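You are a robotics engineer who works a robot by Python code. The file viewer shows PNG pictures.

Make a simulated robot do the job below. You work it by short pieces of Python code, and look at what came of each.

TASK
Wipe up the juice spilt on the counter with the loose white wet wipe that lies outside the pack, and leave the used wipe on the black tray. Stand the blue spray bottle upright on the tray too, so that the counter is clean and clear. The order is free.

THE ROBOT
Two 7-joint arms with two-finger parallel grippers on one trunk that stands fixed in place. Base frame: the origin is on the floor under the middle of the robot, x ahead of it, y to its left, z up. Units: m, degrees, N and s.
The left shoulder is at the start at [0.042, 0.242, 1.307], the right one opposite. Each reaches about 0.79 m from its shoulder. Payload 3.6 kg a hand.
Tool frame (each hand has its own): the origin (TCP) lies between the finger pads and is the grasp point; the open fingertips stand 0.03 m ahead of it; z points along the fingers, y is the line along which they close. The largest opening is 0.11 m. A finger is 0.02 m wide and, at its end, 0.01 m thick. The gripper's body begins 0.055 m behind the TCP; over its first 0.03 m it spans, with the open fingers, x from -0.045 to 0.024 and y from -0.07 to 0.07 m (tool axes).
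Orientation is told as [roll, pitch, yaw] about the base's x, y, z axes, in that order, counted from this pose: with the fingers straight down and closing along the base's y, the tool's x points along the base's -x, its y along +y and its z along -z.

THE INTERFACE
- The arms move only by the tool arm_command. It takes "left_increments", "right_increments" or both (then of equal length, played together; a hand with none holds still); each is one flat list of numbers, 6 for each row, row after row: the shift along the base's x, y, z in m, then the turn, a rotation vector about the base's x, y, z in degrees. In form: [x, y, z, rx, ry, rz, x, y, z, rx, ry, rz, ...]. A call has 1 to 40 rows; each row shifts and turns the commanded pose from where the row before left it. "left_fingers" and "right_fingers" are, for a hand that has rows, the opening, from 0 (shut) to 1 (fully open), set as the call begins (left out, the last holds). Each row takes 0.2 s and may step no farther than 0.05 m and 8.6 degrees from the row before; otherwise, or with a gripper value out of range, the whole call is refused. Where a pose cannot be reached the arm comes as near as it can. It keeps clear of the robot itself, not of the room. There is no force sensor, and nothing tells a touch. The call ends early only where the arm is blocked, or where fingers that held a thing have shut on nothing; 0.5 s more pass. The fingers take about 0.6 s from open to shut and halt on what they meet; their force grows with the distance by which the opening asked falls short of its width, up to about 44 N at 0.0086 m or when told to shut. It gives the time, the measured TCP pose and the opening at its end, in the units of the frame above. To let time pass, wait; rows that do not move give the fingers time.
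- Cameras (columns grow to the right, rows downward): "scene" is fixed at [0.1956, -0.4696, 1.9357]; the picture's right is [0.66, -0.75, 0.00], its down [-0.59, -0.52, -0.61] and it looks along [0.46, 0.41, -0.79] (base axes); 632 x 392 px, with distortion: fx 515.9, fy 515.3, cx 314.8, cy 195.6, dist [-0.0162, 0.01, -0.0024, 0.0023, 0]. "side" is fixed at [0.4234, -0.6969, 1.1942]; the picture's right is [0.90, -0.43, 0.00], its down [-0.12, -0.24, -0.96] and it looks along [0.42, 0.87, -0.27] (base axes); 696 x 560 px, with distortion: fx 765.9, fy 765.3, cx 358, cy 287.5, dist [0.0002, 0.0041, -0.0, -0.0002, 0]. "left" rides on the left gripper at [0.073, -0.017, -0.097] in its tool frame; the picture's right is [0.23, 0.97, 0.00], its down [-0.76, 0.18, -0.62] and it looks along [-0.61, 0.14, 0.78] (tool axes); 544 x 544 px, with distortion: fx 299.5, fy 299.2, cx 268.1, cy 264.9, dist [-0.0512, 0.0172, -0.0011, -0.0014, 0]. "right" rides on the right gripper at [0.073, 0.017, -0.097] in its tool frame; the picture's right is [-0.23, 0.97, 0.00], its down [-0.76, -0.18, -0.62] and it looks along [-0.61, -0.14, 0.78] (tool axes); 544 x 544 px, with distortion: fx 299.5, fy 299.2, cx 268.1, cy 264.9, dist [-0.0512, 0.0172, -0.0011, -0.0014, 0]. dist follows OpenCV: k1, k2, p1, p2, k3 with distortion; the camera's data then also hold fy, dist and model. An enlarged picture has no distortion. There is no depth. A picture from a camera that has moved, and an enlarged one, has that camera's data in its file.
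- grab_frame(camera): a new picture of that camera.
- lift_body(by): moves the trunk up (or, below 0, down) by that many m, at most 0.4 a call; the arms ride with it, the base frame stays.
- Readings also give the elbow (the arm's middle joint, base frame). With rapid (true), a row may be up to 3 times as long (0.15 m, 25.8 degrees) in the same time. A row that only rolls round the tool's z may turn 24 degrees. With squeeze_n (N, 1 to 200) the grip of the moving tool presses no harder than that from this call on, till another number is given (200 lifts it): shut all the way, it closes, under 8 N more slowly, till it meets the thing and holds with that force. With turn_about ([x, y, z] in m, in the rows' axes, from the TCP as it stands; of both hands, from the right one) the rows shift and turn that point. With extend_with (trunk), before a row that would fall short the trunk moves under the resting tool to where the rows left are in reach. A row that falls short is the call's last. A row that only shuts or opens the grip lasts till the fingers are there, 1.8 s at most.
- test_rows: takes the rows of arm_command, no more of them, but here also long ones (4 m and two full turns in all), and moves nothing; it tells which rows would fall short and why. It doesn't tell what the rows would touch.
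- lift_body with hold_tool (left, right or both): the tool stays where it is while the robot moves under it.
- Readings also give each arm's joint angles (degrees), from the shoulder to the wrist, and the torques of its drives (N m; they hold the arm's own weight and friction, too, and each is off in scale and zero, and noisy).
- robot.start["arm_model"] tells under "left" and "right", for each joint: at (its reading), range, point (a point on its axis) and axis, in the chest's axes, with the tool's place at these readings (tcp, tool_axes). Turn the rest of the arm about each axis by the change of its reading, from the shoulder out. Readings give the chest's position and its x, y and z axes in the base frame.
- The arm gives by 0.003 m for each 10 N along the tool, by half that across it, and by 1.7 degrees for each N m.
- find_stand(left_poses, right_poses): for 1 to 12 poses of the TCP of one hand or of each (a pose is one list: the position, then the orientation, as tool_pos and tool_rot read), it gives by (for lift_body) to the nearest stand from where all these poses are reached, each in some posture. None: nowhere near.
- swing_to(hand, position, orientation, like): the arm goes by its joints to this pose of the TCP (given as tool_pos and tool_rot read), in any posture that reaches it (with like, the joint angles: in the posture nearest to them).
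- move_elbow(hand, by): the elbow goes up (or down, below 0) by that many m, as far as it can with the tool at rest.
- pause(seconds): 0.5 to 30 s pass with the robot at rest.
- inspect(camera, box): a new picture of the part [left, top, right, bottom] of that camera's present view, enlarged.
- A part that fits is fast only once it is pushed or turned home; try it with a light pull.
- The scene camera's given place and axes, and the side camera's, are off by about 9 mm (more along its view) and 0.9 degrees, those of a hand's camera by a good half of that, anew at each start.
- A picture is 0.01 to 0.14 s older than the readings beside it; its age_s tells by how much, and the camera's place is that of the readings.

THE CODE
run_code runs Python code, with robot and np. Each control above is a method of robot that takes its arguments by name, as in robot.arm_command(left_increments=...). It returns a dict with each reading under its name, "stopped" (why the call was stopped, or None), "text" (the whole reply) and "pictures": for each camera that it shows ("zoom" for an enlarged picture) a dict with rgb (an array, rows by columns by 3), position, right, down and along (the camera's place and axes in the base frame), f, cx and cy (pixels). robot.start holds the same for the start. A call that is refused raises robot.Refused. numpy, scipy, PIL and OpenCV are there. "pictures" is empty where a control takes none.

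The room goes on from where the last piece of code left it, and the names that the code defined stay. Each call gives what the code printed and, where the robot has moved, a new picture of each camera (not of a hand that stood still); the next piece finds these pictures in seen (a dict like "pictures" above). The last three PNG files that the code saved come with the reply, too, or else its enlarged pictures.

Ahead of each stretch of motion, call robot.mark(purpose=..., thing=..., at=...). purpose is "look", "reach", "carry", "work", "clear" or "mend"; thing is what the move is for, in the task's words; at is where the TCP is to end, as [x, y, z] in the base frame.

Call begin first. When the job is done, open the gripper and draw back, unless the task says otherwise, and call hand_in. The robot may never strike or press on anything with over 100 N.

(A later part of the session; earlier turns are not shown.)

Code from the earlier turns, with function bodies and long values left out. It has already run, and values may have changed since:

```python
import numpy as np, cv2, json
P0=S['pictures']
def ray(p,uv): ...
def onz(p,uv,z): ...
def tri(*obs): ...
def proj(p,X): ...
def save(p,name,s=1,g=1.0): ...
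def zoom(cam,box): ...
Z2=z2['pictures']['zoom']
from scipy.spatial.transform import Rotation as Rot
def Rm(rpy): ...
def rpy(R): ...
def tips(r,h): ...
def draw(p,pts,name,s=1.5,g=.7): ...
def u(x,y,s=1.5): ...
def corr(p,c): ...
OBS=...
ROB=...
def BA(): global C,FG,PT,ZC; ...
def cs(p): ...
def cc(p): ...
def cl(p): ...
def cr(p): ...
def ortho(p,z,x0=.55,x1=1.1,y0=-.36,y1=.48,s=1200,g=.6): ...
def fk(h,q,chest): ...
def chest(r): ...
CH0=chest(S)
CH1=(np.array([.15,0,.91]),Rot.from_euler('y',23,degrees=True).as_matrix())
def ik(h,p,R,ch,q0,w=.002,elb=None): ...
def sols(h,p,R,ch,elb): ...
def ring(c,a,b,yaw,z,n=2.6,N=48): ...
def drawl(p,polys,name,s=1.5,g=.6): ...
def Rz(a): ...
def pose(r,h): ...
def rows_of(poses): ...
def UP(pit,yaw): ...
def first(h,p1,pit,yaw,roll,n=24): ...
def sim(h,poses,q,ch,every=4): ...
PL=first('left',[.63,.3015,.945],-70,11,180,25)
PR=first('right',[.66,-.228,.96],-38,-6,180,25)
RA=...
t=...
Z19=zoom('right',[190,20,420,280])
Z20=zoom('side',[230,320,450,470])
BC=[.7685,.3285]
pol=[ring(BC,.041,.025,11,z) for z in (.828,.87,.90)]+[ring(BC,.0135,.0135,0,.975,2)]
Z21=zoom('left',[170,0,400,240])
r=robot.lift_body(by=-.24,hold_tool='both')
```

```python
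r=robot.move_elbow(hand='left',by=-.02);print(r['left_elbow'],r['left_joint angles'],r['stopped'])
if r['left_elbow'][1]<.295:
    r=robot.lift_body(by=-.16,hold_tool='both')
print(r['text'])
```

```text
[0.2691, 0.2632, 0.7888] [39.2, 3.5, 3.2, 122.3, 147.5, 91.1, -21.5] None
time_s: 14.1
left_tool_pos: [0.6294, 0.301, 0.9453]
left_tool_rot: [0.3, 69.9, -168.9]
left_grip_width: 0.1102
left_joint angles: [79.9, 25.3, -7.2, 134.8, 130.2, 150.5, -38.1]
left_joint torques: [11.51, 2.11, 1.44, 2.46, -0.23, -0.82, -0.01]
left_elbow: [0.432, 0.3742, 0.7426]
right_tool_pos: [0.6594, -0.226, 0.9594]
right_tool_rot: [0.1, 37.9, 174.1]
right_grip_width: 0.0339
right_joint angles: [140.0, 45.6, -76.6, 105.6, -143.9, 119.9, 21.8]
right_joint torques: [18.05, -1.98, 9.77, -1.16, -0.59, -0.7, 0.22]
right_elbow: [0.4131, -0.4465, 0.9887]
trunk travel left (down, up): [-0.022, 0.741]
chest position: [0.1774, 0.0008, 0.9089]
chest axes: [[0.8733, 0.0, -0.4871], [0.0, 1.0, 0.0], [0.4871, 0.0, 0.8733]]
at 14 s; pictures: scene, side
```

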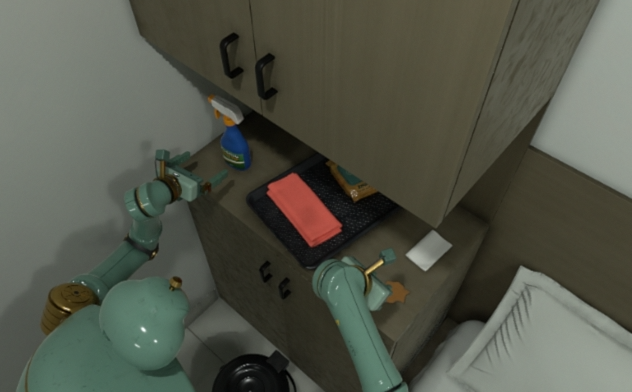

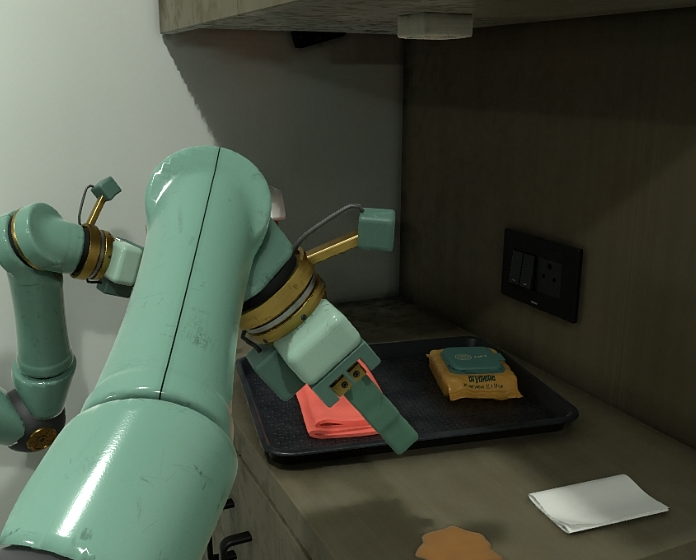

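```python
from scipy.spatial.transform import Slerp
from math import comb
CH1=chest(r)
def bez(ctrl,Ra,Rb,n,rot_end=1.,rot_start=0.):
    ctrl=np.array(ctrl,float);k=len(ctrl)-1
    tt=np.linspace(0,1,400);B=sum(comb(k,i)*((1-tt)**(k-i)*tt**i)[:,None]*ctrl[i] for i in range(k+1))
    L=np.r_[0,np.cumsum(np.linalg.norm(np.diff(B,axis=0),axis=1))];L=L/max(L[-1],1e-9)
    sl=Slerp([0,1],Rot.from_matrix([Ra,Rb]));out=[]
    for t in np.linspace(0,1,n+1):
        s=.25*t+.75*(3*t*t-2*t**3)
        out.append((np.array([np.interp(s,L,B[:,j]) for j in range(3)]),sl(np.clip((s-rot_start)/(rot_end-rot_start),0,1)).as_matrix()))
    return out
def brief(r,h): print(r['time_s'],r['stopped'],r[h+'_tool_pos'],r[h+'_tool_rot'],'grip',r[h+'_grip_width'],'\n q',r[h+'_joint angles'],'tau',r[h+'_joint torques'],'elbow',r[h+'_elbow'],'chest',r['chest position'])
def go(h,P,**k):
    global r
    rows=rows_of(P);t=robot.test_rows(**{h+'_increments':rows})['text']
    if not t.startswith('every'): print(t);raise RuntimeError('not in reach')
    r=robot.arm_command(**{h+'_increments':rows},**k);brief(r,h);return r
RW=UP(-33,-5.8)
p0,Ra=pose(r,'right');G=np.array([.871,-.2417,.872])
P=bez([p0,[.83,-.238,.93],G],Ra,RW,9)
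sim('right',P,r['right_joint angles'],CH1,3)
robot.mark(purpose='reach',thing='loose white wet wipe',at=[.871,-.2417,.856])
go('right',P);RB=r
Z22=zoom('side',[490,420,696,560]);draw(cs(Z22),tips(r,'right'),'a.png')
Z23=zoom('right',[150,50,450,350]);draw(cr(Z23),[PT[n] for n in('w1','w2','w3','w4')]+[[*t[:2],ZC+.004] for t in tips(r,'right')],'b.png',2)
```

```text
0 [ 140.   46.  -77.  106. -144.  120.   22.] 0.0 [ 0.41 -0.44  0.99]
   3 [ 136.   40.  -78.   91. -144.  113.   17.] 0.0 [ 0.44 -0.42  0.98]
   6 [ 131.   27.  -77.   61. -143.  101.    7.] 0.0 [ 0.48 -0.36  0.97]
   9 [ 128.   16.  -75.   36. -140.   92.   -2.] 0.0 [ 0.5  -0.3   0.95]
16.9 None [0.8714, -0.2441, 0.8712] [-0.1, 33.3, 174.0] grip 0.0339 
 q [128.2, 15.5, -76.0, 34.8, -139.2, 90.8, -2.2] tau [27.97, -0.79, 6.92, 1.24, -0.22, -0.53, 0.15] elbow [0.4967, -0.2993, 0.9545] chest [0.1778, 0.0008, 0.9087]
at 17 s; pictures: scene, right, side, a.png, b.png
```

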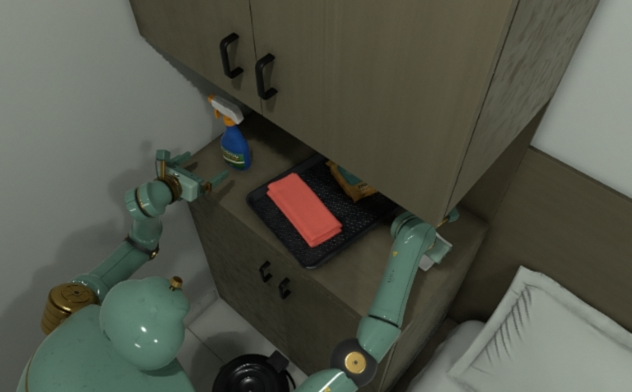

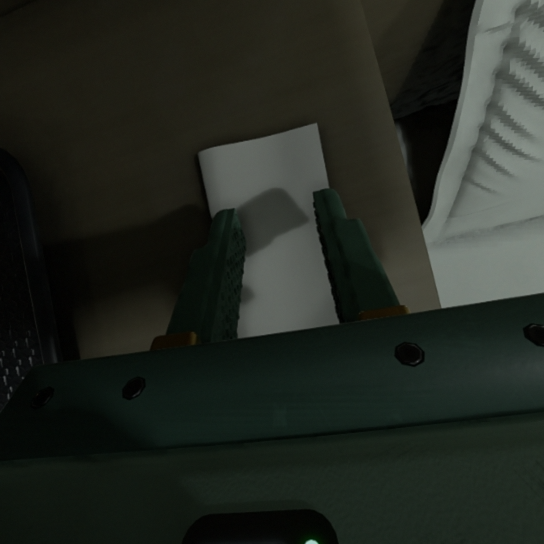

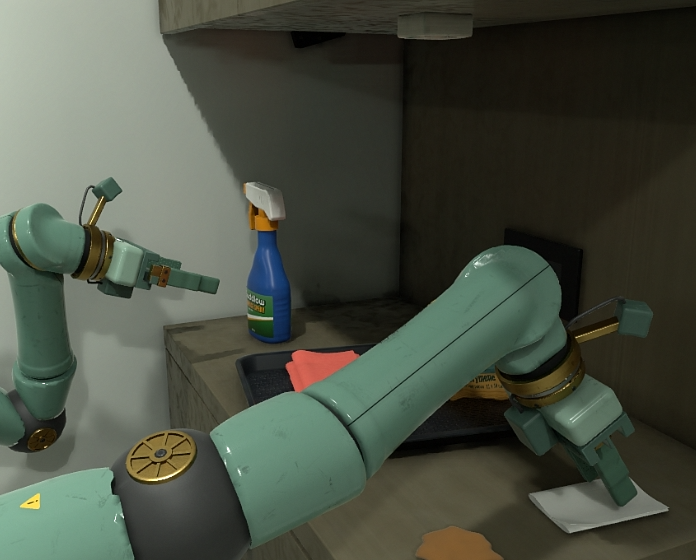

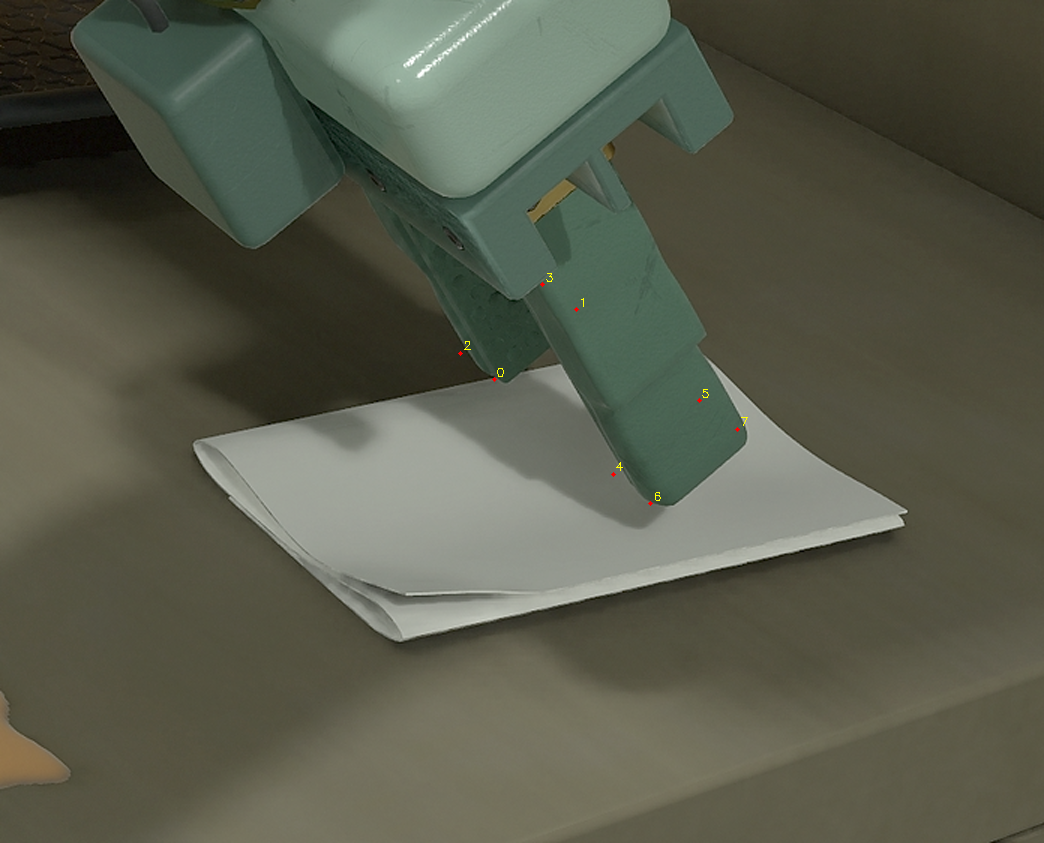

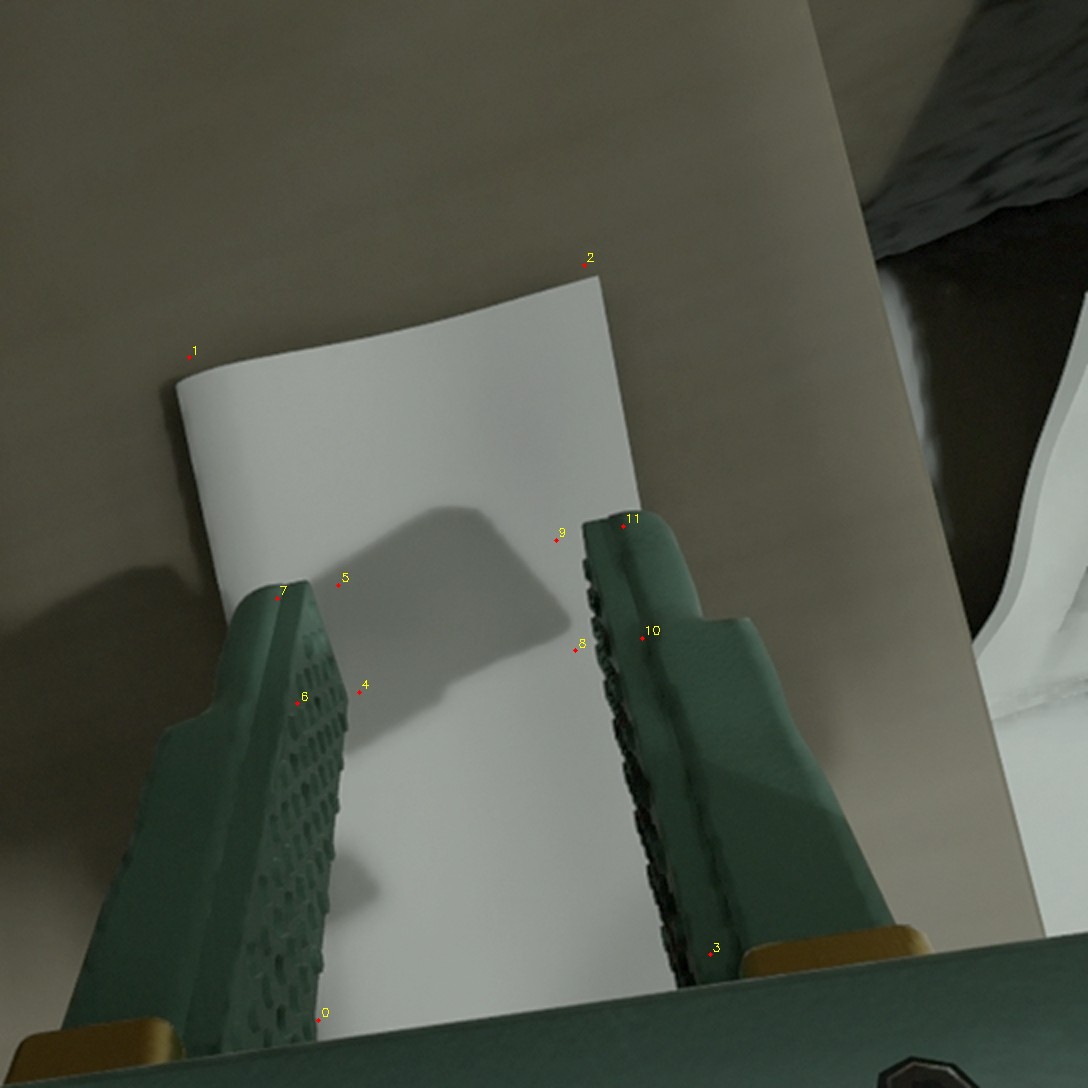

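```python
OBS['sA'].append(('right',Z19,u(577,477,2)));OBS['sB'].append(('right',Z19,u(647,626,2)));OBS['sC'].append(('right',Z19,u(494,820,2)));OBS['sD'].append(('right',Z19,u(320,621,2)))
OBS['w1'].append(('right',Z19,u(163,228,2)));OBS['w4'].append(('right',Z19,u(463,146,2)))
OBS['w3']=[('side',Z22,u(907,511)),('right',Z23,u(598,276,2)),('scene',Z2,(404,114))]
ROB+=[('side',Z20,u(851,671),RA,'right',1,0,1),('side',Z22,u(708,474),RB,'right',1,0,1)]
BA()
for uv in [(176,383),(231,622),(598,276),(641,511)]: print(onz(cr(Z23),u(*uv,2),ZC+.004).round(4))
print(tips(r,'right').round(4))
```

```text
cost 19.37422358984027 max 1.4085677287868088 zc [8.264e-01 1.300e-03 1.000e-04] [0.0011 0.0005 0.0009 0.0008 0.0005 0.0011]
scene [-0.4 -0.9  0.2] [-0.75  0.02  0.35]
side [-1.4 -1.5 -6.7] [ 0.25  0.05 -0.12]
left [-1.8  0.1  2.4] [-0.05 -0.37  0.35]
right [-2.1  1.4  4.9] [-0.17 -0.24 -0.34]
sA [ 0.7545 -0.2724  0.8266]
sB [ 0.7221 -0.2778  0.8264]
sC [ 0.6938 -0.238   0.8265]
sD [ 0.7438 -0.2146  0.8264]
cFL [0.6353 0.4454 0.8263]
cFR [ 0.6347 -0.3151  0.8263]
w1 [ 0.8305 -0.2059  0.8302]
w2 [ 0.9345 -0.2179  0.8317]
w3 [ 0.9273 -0.2789  0.8315]
w4 [ 0.8245 -0.2687  0.8288]
cl1 [ 0.7908 -0.0359  0.8366]
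cl2 [ 0.7796 -0.0428  0.832 ]
cl3 [0.7393 0.1853 0.8336]
cl4 [0.7512 0.1918 0.8453]
pk1 [ 0.8667 -0.0149  0.8408]
pk2 [0.9206 0.1317 0.8384]
hd1 [0.6346 0.0857 0.7142]
hd2 [0.6316 0.0122 0.7158]
flL [0.6381 0.4422 0.0058]
pd1 [ 0.5694 -0.0236  0.2761]
pd2 [0.5688 0.0351 0.2738]
[ 0.9336 -0.2152  0.8304]
[ 0.8971 -0.2125  0.8304]
[ 0.9277 -0.279   0.8304]
[ 0.8943 -0.276   0.8304]
[[ 0.8812 -0.228   0.8407]
 [ 0.8979 -0.2298  0.8516]
 [ 0.8823 -0.2181  0.8407]
 [ 0.8989 -0.2198  0.8517]
 [ 0.8777 -0.2618  0.8406]
 [ 0.8943 -0.2635  0.8516]
 [ 0.8767 -0.2717  0.8406]
 [ 0.8933 -0.2734  0.8516]]
at 17 s; pictures: none, as the robot has not moved
```

```python
def jac(h,rd,off=np.array([-.01,0,.03])):
    q=np.array(rd[h+'_joint angles']);ch=chest(rd);J=[]
    def tp(q): a,b,_=fk(h,q,ch);return a+b@off
    for i in range(7):
        d=np.zeros(7);d[i]=.1;J.append((tp(q+d)-tp(q-d))/np.radians(.2))
    return np.array(J)
def force(h,ra,rb):
    dt=np.array(rb[h+'_joint torques'])-np.array(ra[h+'_joint torques'])
    return -np.linalg.lstsq(jac(h,rb),dt,rcond=None)[0].round(1)
def mv(h,steps,**k):
    global r,CMD
    rows=[]
    for s in steps: rows+=[float(x) for x in (list(s)+[0,0,0])[:6]]
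    r=robot.arm_command(**{h+'_increments':rows},**k);brief(r,h)
    CMD[h]=CMD[h]+np.sum([s[:3] for s in steps],0);print(' cmd',CMD[h].round(4));return r
CMD={'right':np.array([.8716,-.2437,.8726]),'left':np.array([.63,.3015,.945])}
robot.mark(purpose='reach',thing='loose white wet wipe',at=[.871,-.242,.858])
mv('right',[[0,.0015,-.008],[0,.0005,-.004],[0,0,-.002]]);RC=r
print(force('right',RB,r))
Z=zoom('side',[490,420,696,560]);draw(cs(Z),tips(r,'right'),'a.png')
```

```text
18.0 None [0.872, -0.2422, 0.8583] [-0.1, 33.4, 174.0] grip 0.0339 
 q [126.6, 16.5, -76.1, 37.5, -139.6, 89.8, 0.1] tau [25.34, -0.93, 6.34, 1.35, -0.07, -0.09, 0.17] elbow [0.4979, -0.305, 0.9466] chest [0.1775, 0.0009, 0.9089]
 cmd [ 0.8716 -0.2417  0.8586]
[ 0.5 -0.4  3.7]
at 18 s; pictures: scene, right, side, a.png
```

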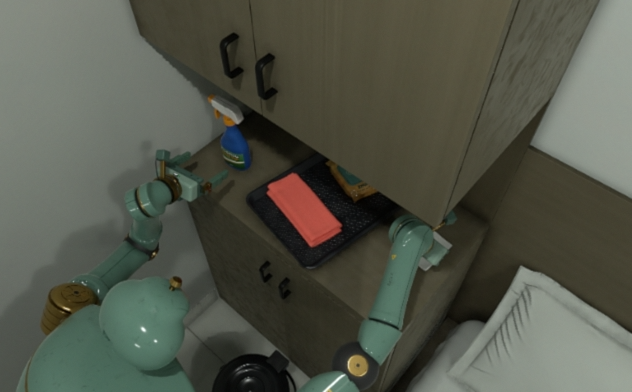

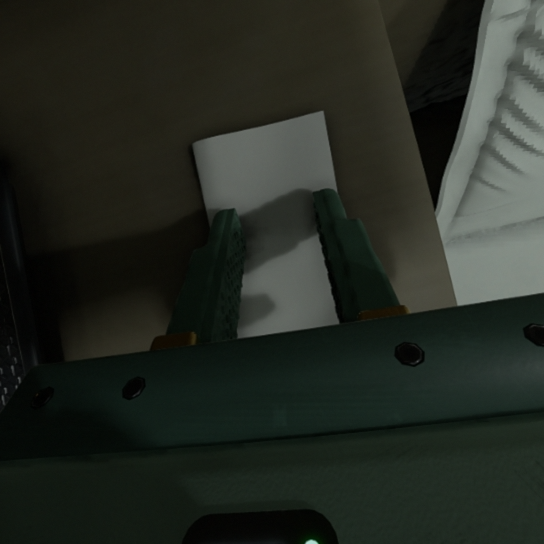

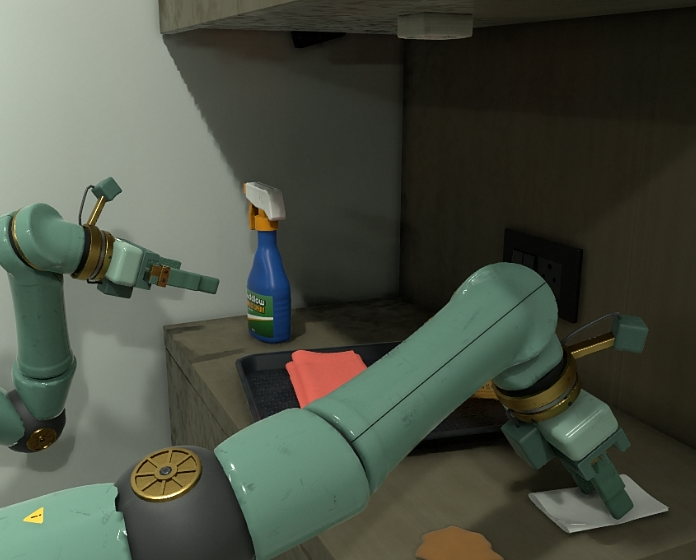

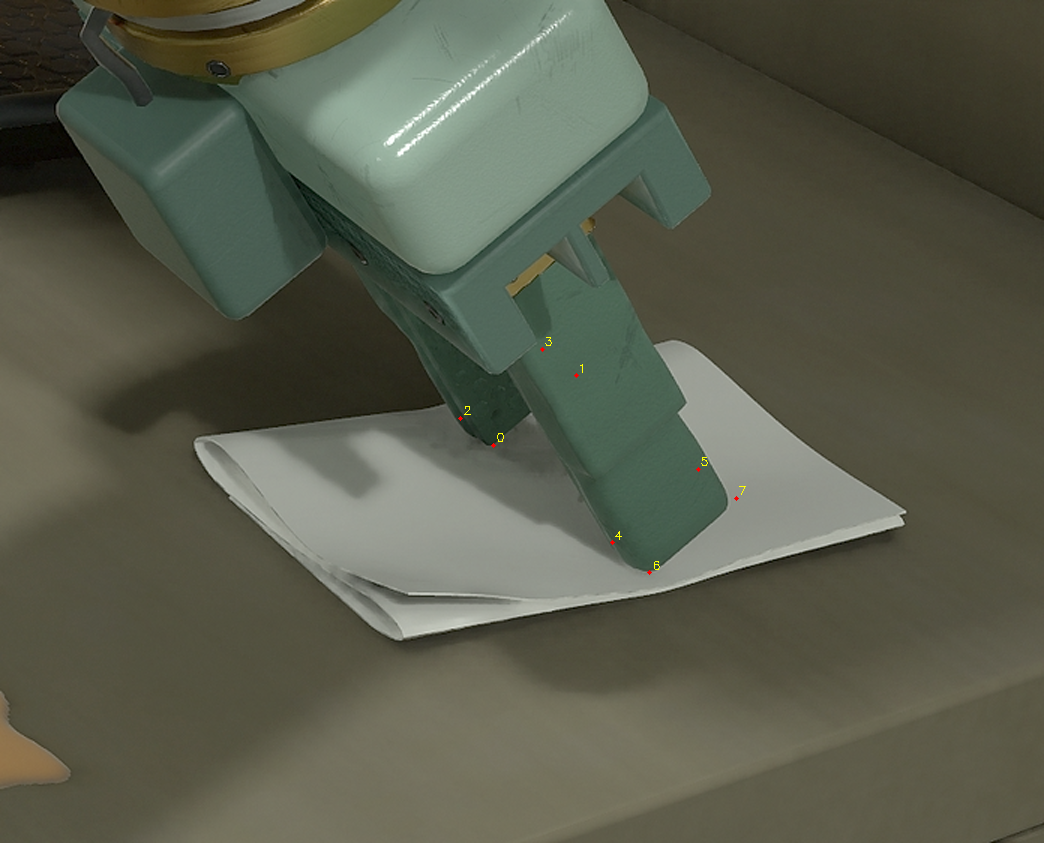

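```python
mv('right',[[0,0,-.0005],[0,0,0],[0,0,0]],right_fingers=0);RD=r
print(force('right',RB,r))
Z=zoom('side',[490,420,696,560]);save(Z,'a.png',1.5,.7)
```

```text
23.5 None [0.8717, -0.2424, 0.8588] [-0.4, 33.1, 174.0] grip 0.0054 
 q [126.7, 16.4, -76.0, 37.3, -139.3, 90.0, -0.2] tau [24.76, -0.68, 5.68, 0.57, -0.11, -0.05, 0.21] elbow [0.4948, -0.3041, 0.9463] chest [0.1776, 0.0009, 0.9088]
 cmd [ 0.8716 -0.2417  0.8581]
[-0.2  0.4  4.8]
at 24 s; pictures: scene, right, side, a.png
```

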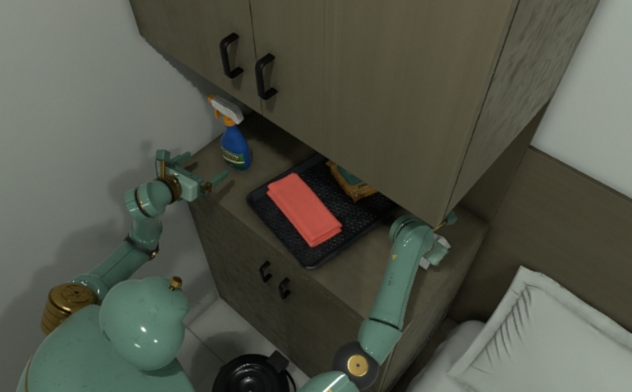

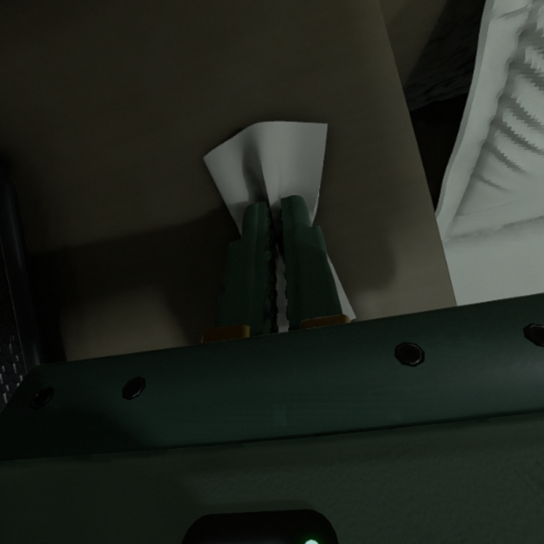

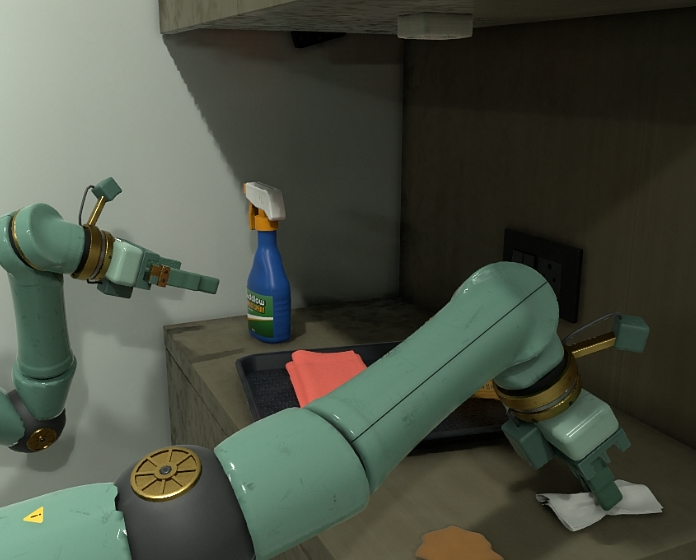

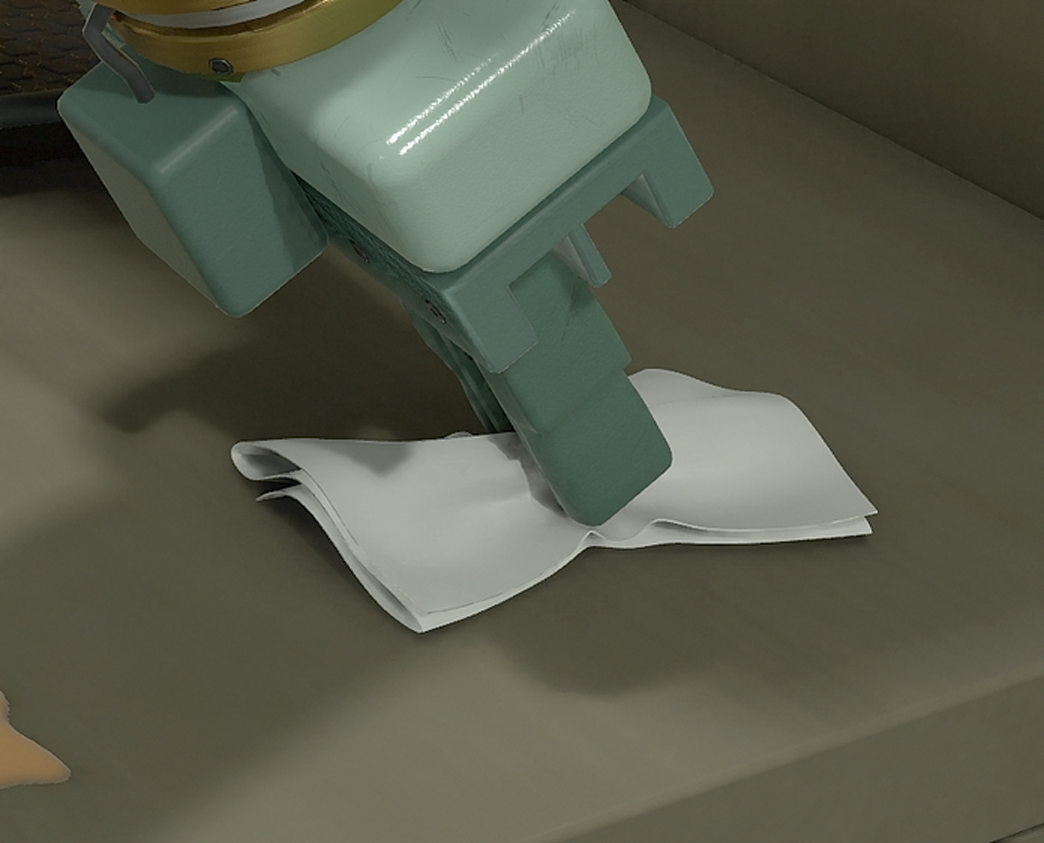

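```python
def path(h,P,**k):
    r=go(h,P,**k);CMD[h]=CMD[h]+P[-1][0]-P[0][0];print(' cmd',CMD[h].round(4));return r
c=CMD['right'].copy();A=np.array([.72,-.287,.858])
robot.mark(purpose='carry',thing='loose white wet wipe',at=A.tolist())
path('right',bez([c,c+[0,0,.028],A+[0,0,.028],A],RW,RW,9));RE=r
Z=zoom('side',[380,440,600,560]);save(Z,'a.png',1.5,.7)
B=np.array([.72,-.195,.858])
if r['right_grip_width']>.002 and r['stopped'] is None:
    robot.mark(purpose='work',thing='juice spilt on the counter',at=B.tolist())
    path('right',bez([A,B],RW,RW,10));RF=r
    Z=zoom('side',[380,440,600,560]);save(Z,'b.png',1.5,.7)
```

```text
25.7 None [0.7219, -0.2867, 0.8599] [0.0, 33.3, 174.1] grip 0.0027 
 q [126.2, 50.1, -77.8, 96.9, -142.4, 104.3, 18.3] tau [19.01, -1.8, 9.36, -0.21, -0.19, -0.12, 0.05] elbow [0.4135, -0.4619, 0.9326] chest [0.1774, 0.0009, 0.9089]
 cmd [ 0.72  -0.287  0.858]
27.9 None [0.7202, -0.1964, 0.8593] [0.2, 33.2, 174.1] grip 0.0027 
 q [127.6, 38.0, -79.8, 96.5, -146.6, 109.1, 27.1] tau [19.05, -1.53, 9.07, -0.11, 0.12, -0.19, 0.2] elbow [0.4522, -0.4101, 0.9434] chest [0.1774, 0.0008, 0.9088]
 cmd [ 0.72  -0.195  0.858]
at 28 s; pictures: scene, right, side, a.png, b.png
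```

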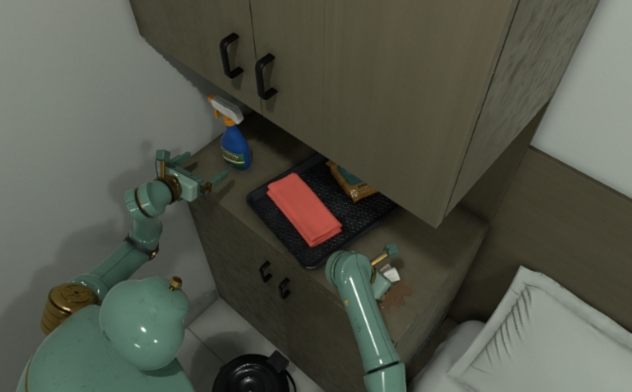

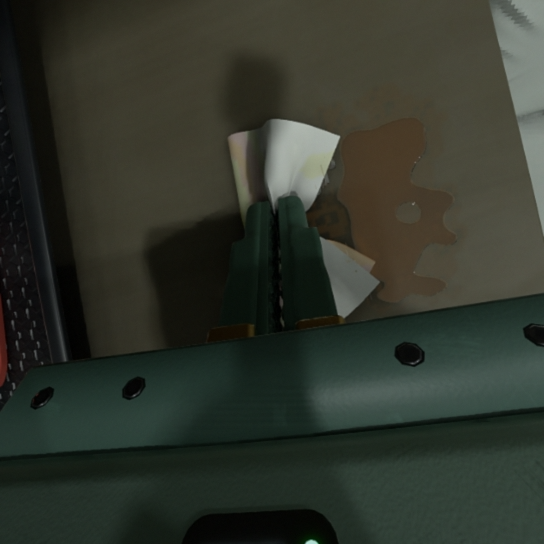

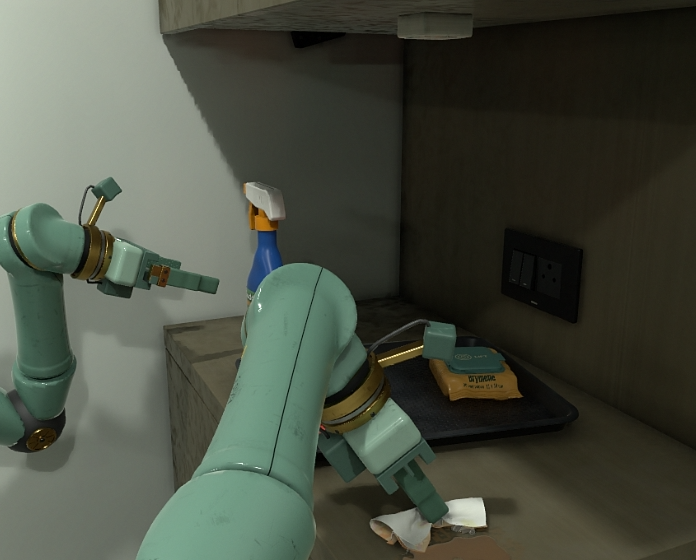

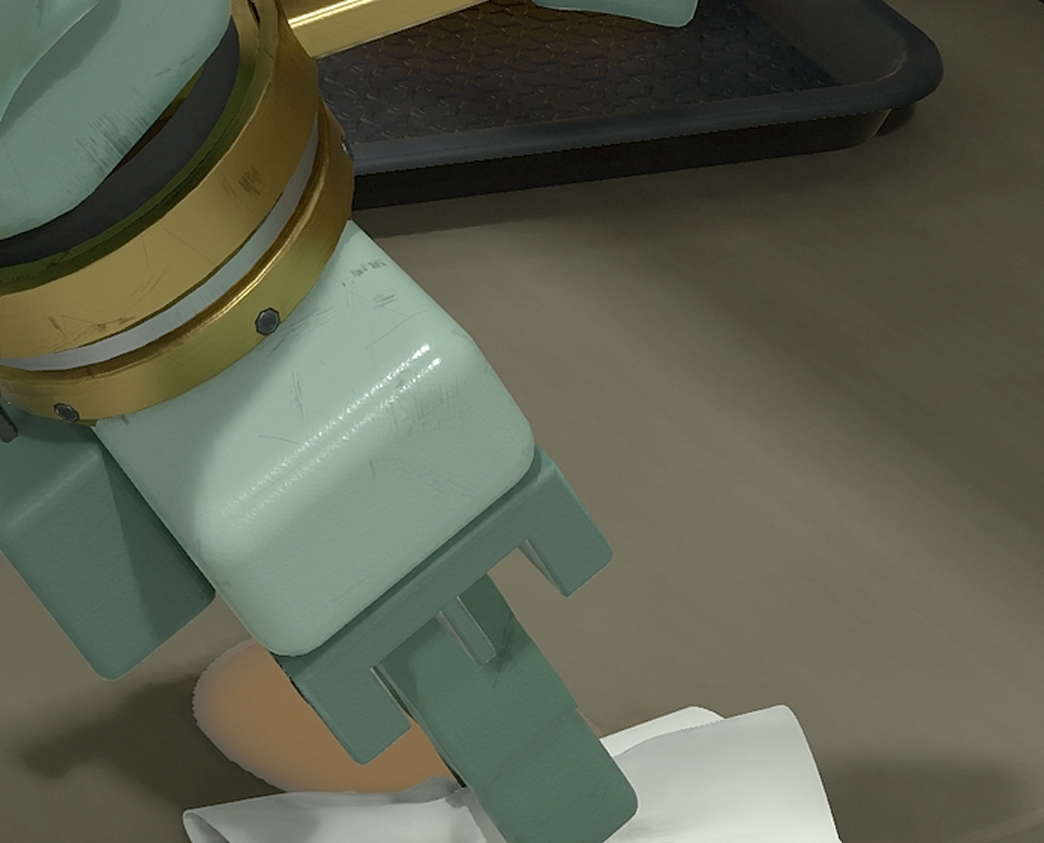

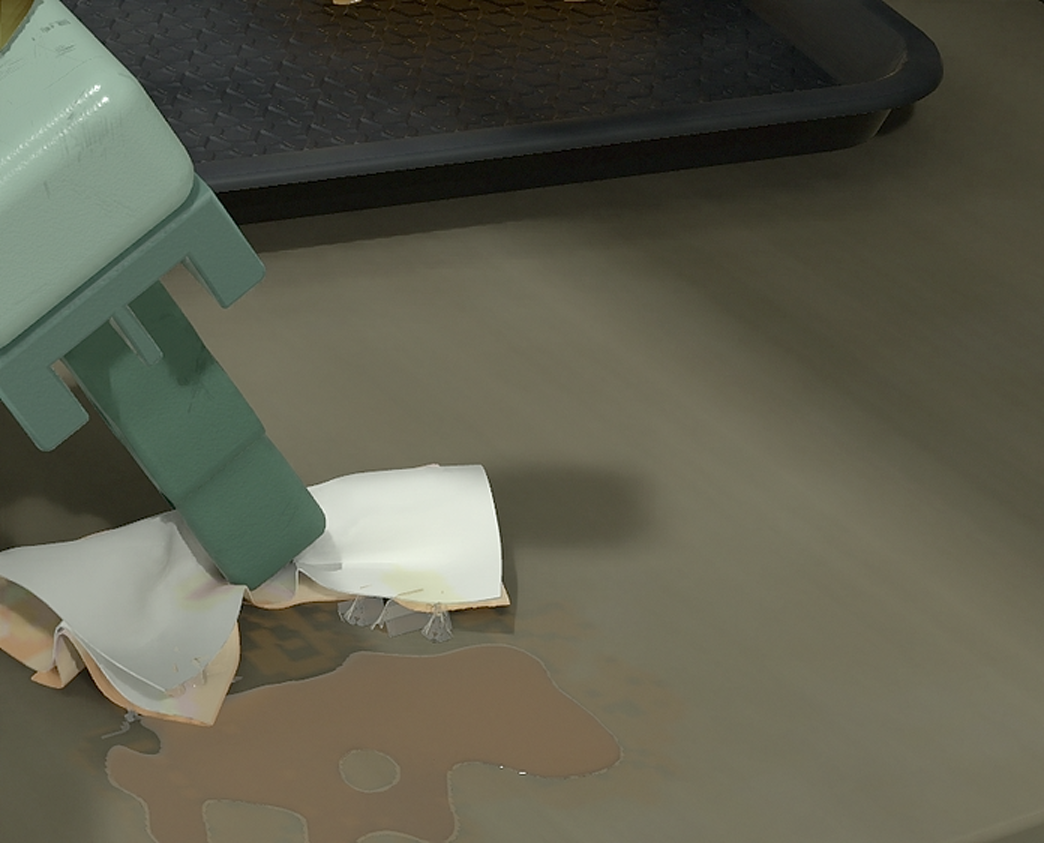

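```python
def top(p,x0=.62,x1=.84,y0=-.33,y1=-.11,s=4000,g=.7,step=.02):
    ys=np.arange(y1,y0,-1/s);xs=np.arange(x1,x0,-1/s)
    X,Y=np.meshgrid(xs,ys,indexing='ij')
    uv=proj(p,np.stack([X.ravel(),Y.ravel(),np.full(X.size,ZC)],1)).reshape(*X.shape,2).astype(np.float32)
    a=cv2.remap((255*(p['rgb']/255.)**g).astype(np.uint8),uv[...,0],uv[...,1],cv2.INTER_CUBIC)
    for x in np.arange(np.ceil(x0/step)*step,x1,step):
        rr=int(round((x1-x)*s));cv2.line(a,(0,rr),(12,rr),(0,255,255),1);cv2.putText(a,'%.2f'%x,(14,rr+4),0,.4,(255,255,0),1)
        for y in np.arange(np.ceil(y0/step)*step,y1,step):
            c_=int(round((y1-y)*s));cv2.circle(a,(c_,rr),1,(0,255,255),-1);cv2.putText(a,'%.2f'%y,(c_-18,12),0,.4,(255,255,0),1)
    return a
Z=zoom('right',[200,60,520,350]);save(top(cr(Z)),'a.png')
Z=zoom('scene',[355,250,440,330]);save(top(cc(Z)),'b.png')
Z=zoom('side',[350,470,540,560]);save(Z,'c.png',1.5,.7)
```

```text
at 28 s; pictures: a.png, b.png, c.png
```

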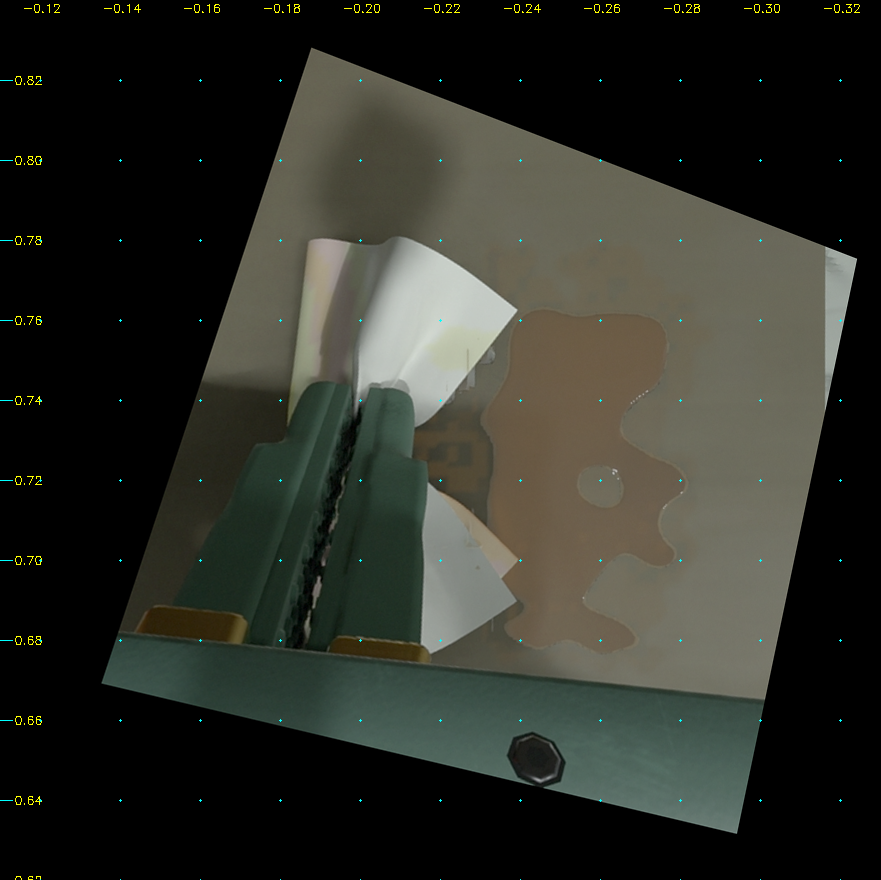

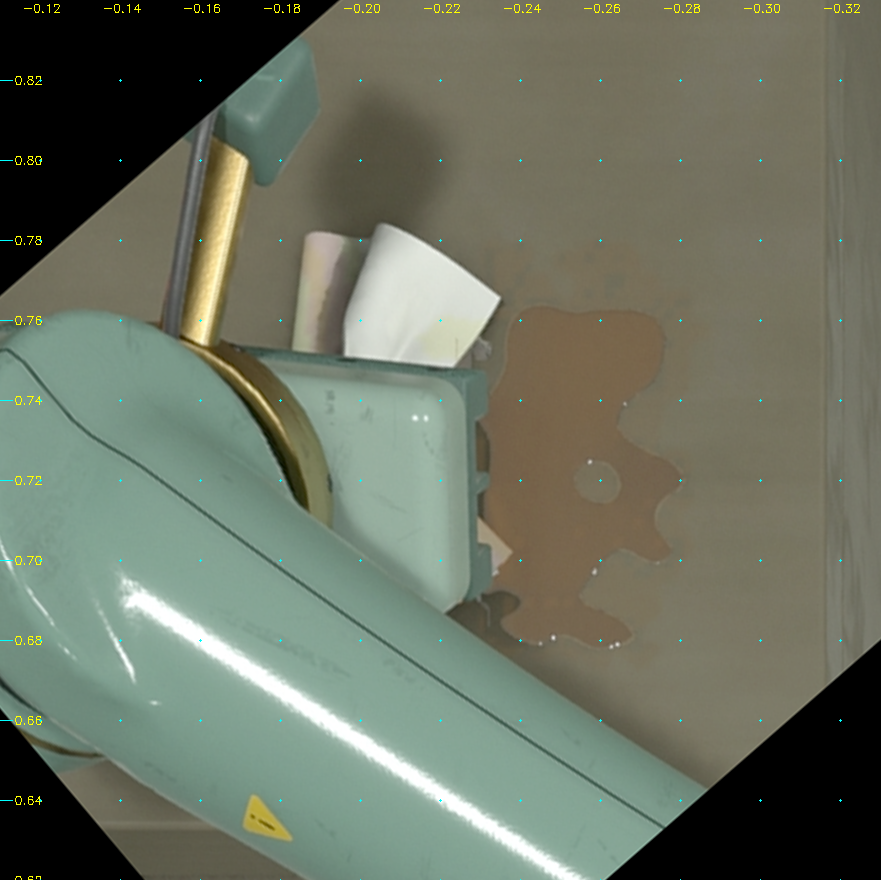

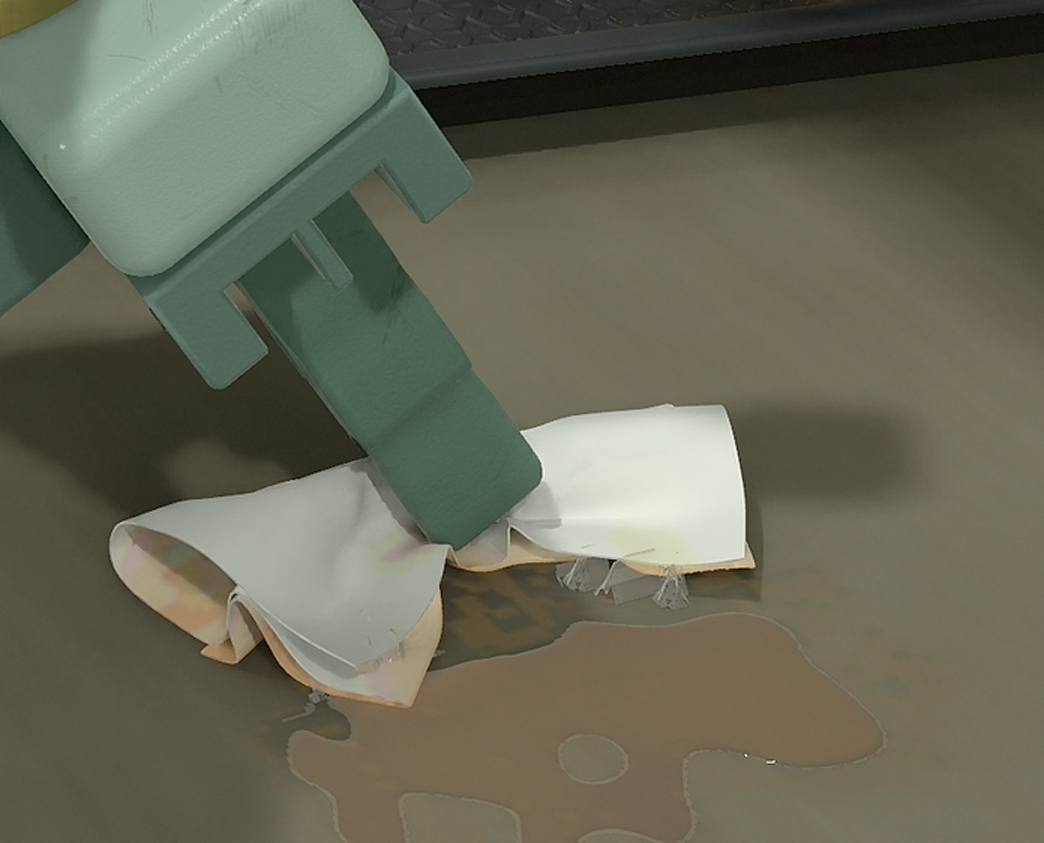

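```python
def lin(pts,v,R):
    pts=np.array(pts,float);L=np.r_[0,np.cumsum(np.linalg.norm(np.diff(pts,axis=0),axis=1))];n=int(np.ceil(L[-1]/v/.2))
    return [(np.array([np.interp(s,L,pts[:,j]) for j in range(3)]),R) for s in np.linspace(0,L[-1],n+1)]
def look():
    save(top(cr(robot.grab_frame(camera='right')['pictures']['right'])),'a.png')
    save(top(cc(zoom('scene',[345,240,450,340]))),'b.png')
    c=proj(cs(P0['side']),np.array(r['right_tool_pos'])+[.008,0,-.03])[0]
    save(zoom('side',[int(c[0]-105),450,int(c[0]+105),560]),'c.png',1.5,.7)
B=np.array([.72,-.283,.858])
robot.mark(purpose='work',thing='juice spilt on the counter',at=B.tolist())
path('right',lin([CMD['right'],B],.022,RW));look()
```

```text
32.4 None [0.721, -0.2823, 0.8589] [0.1, 33.0, 174.2] grip 0.0027 
 q [126.2, 49.4, -77.8, 96.9, -142.6, 104.8, 18.7] tau [18.76, -0.54, 10.22, -0.16, -0.49, -0.27, 0.2] elbow [0.4165, -0.4598, 0.9318] chest [0.1776, 0.0009, 0.9087]
 cmd [ 0.72  -0.283  0.858]
at 32 s; pictures: scene, right, side, a.png, b.png, c.png
```

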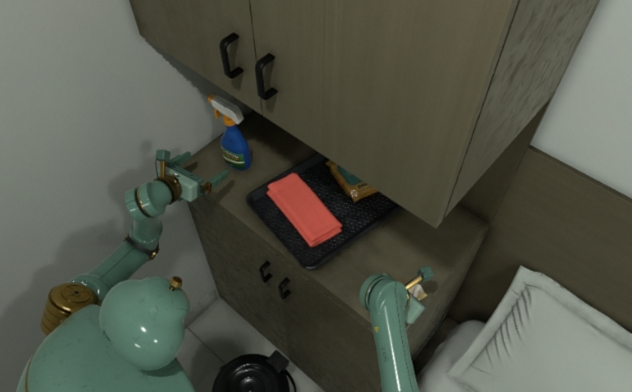

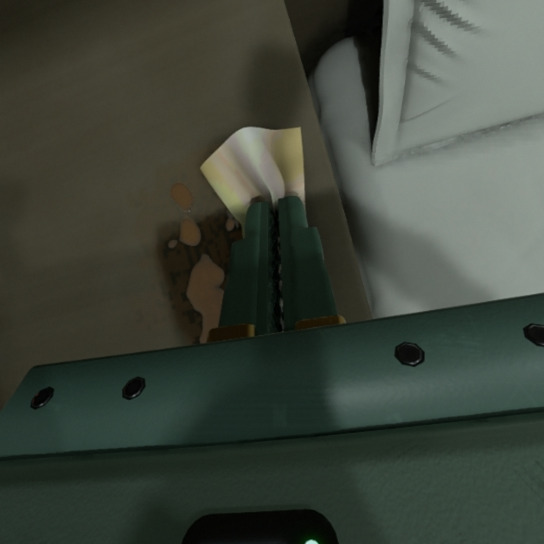

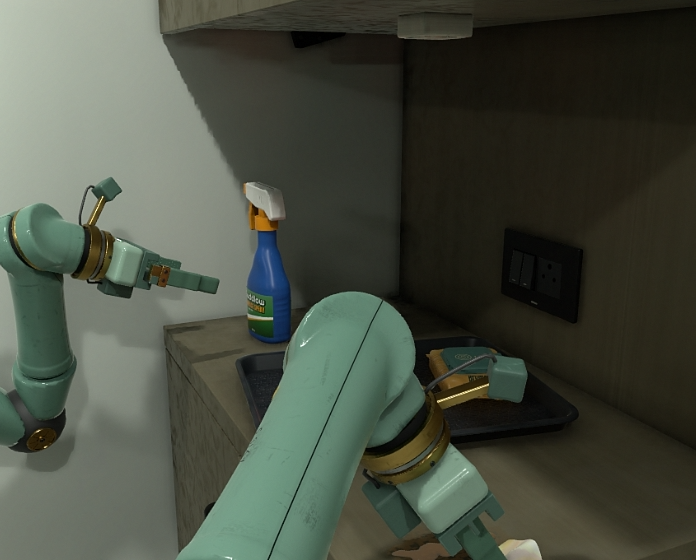

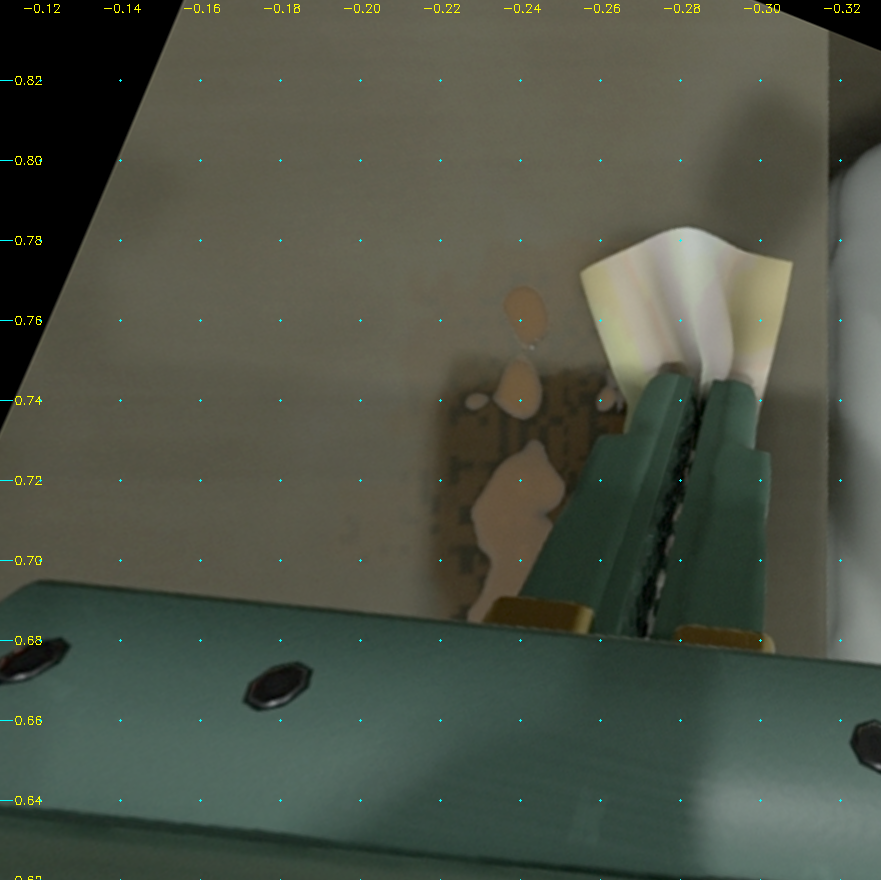

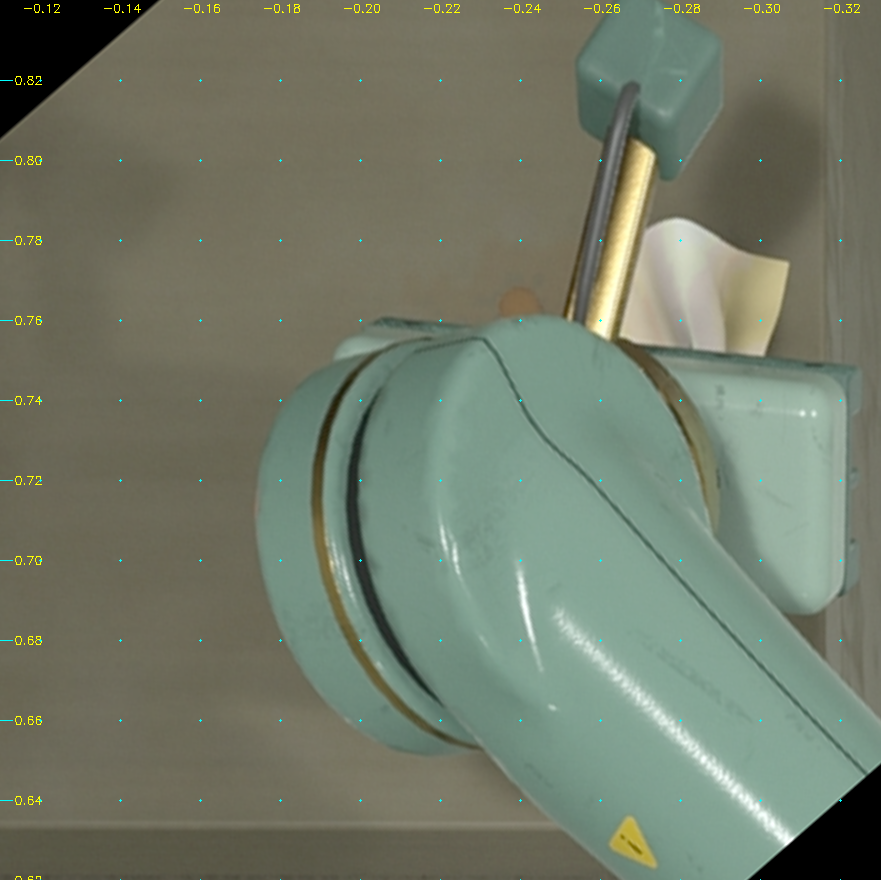

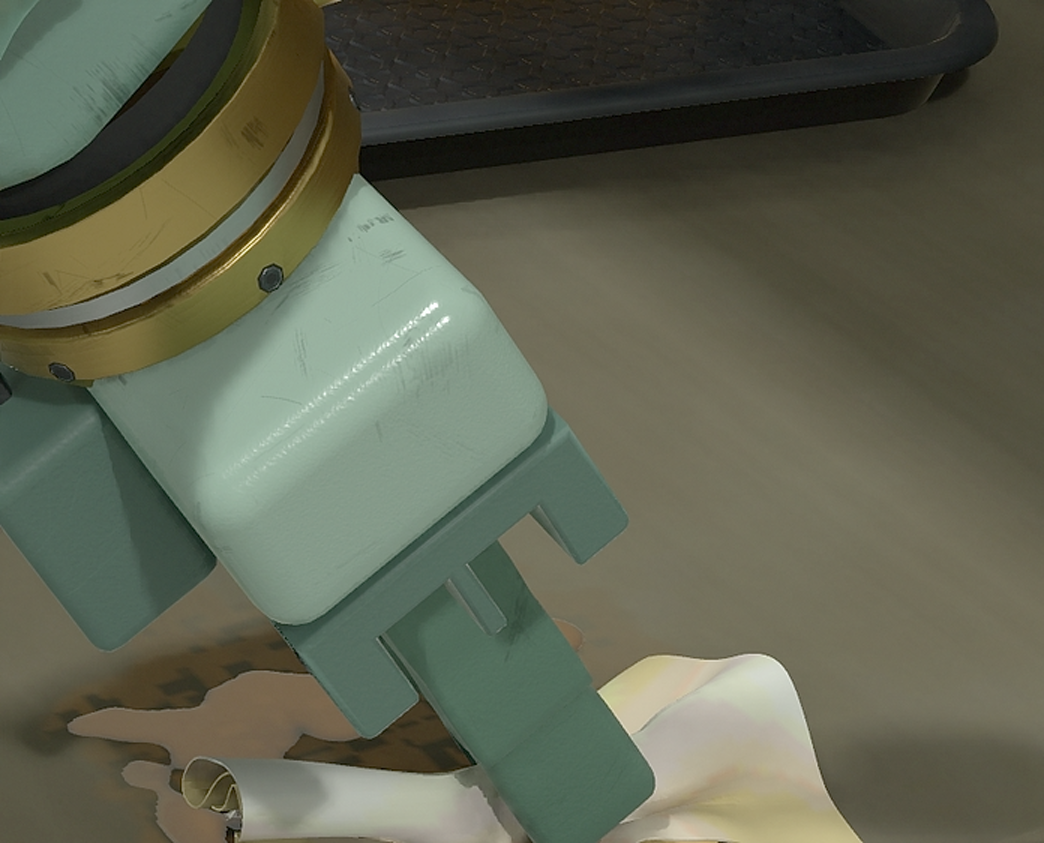

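```python
B=np.array([.692,-.19,.858])
robot.mark(purpose='work',thing='juice spilt on the counter',at=B.tolist())
path('right',lin([CMD['right'],[.70,-.283,.858],[.692,-.275,.858],B],.022,RW));look()
```

```text
38.1 None [0.6922, -0.19, 0.8585] [0.2, 33.2, 174.2] grip 0.0027 
 q [128.1, 40.0, -79.7, 103.5, -147.3, 112.2, 30.2] tau [18.51, -1.64, 9.01, -0.22, 0.15, -0.18, 0.21] elbow [0.4463, -0.4212, 0.9432] chest [0.1774, 0.0009, 0.9088]
 cmd [ 0.692 -0.19   0.858]
at 38 s; pictures: scene, right, side, a.png, b.png, c.png
```

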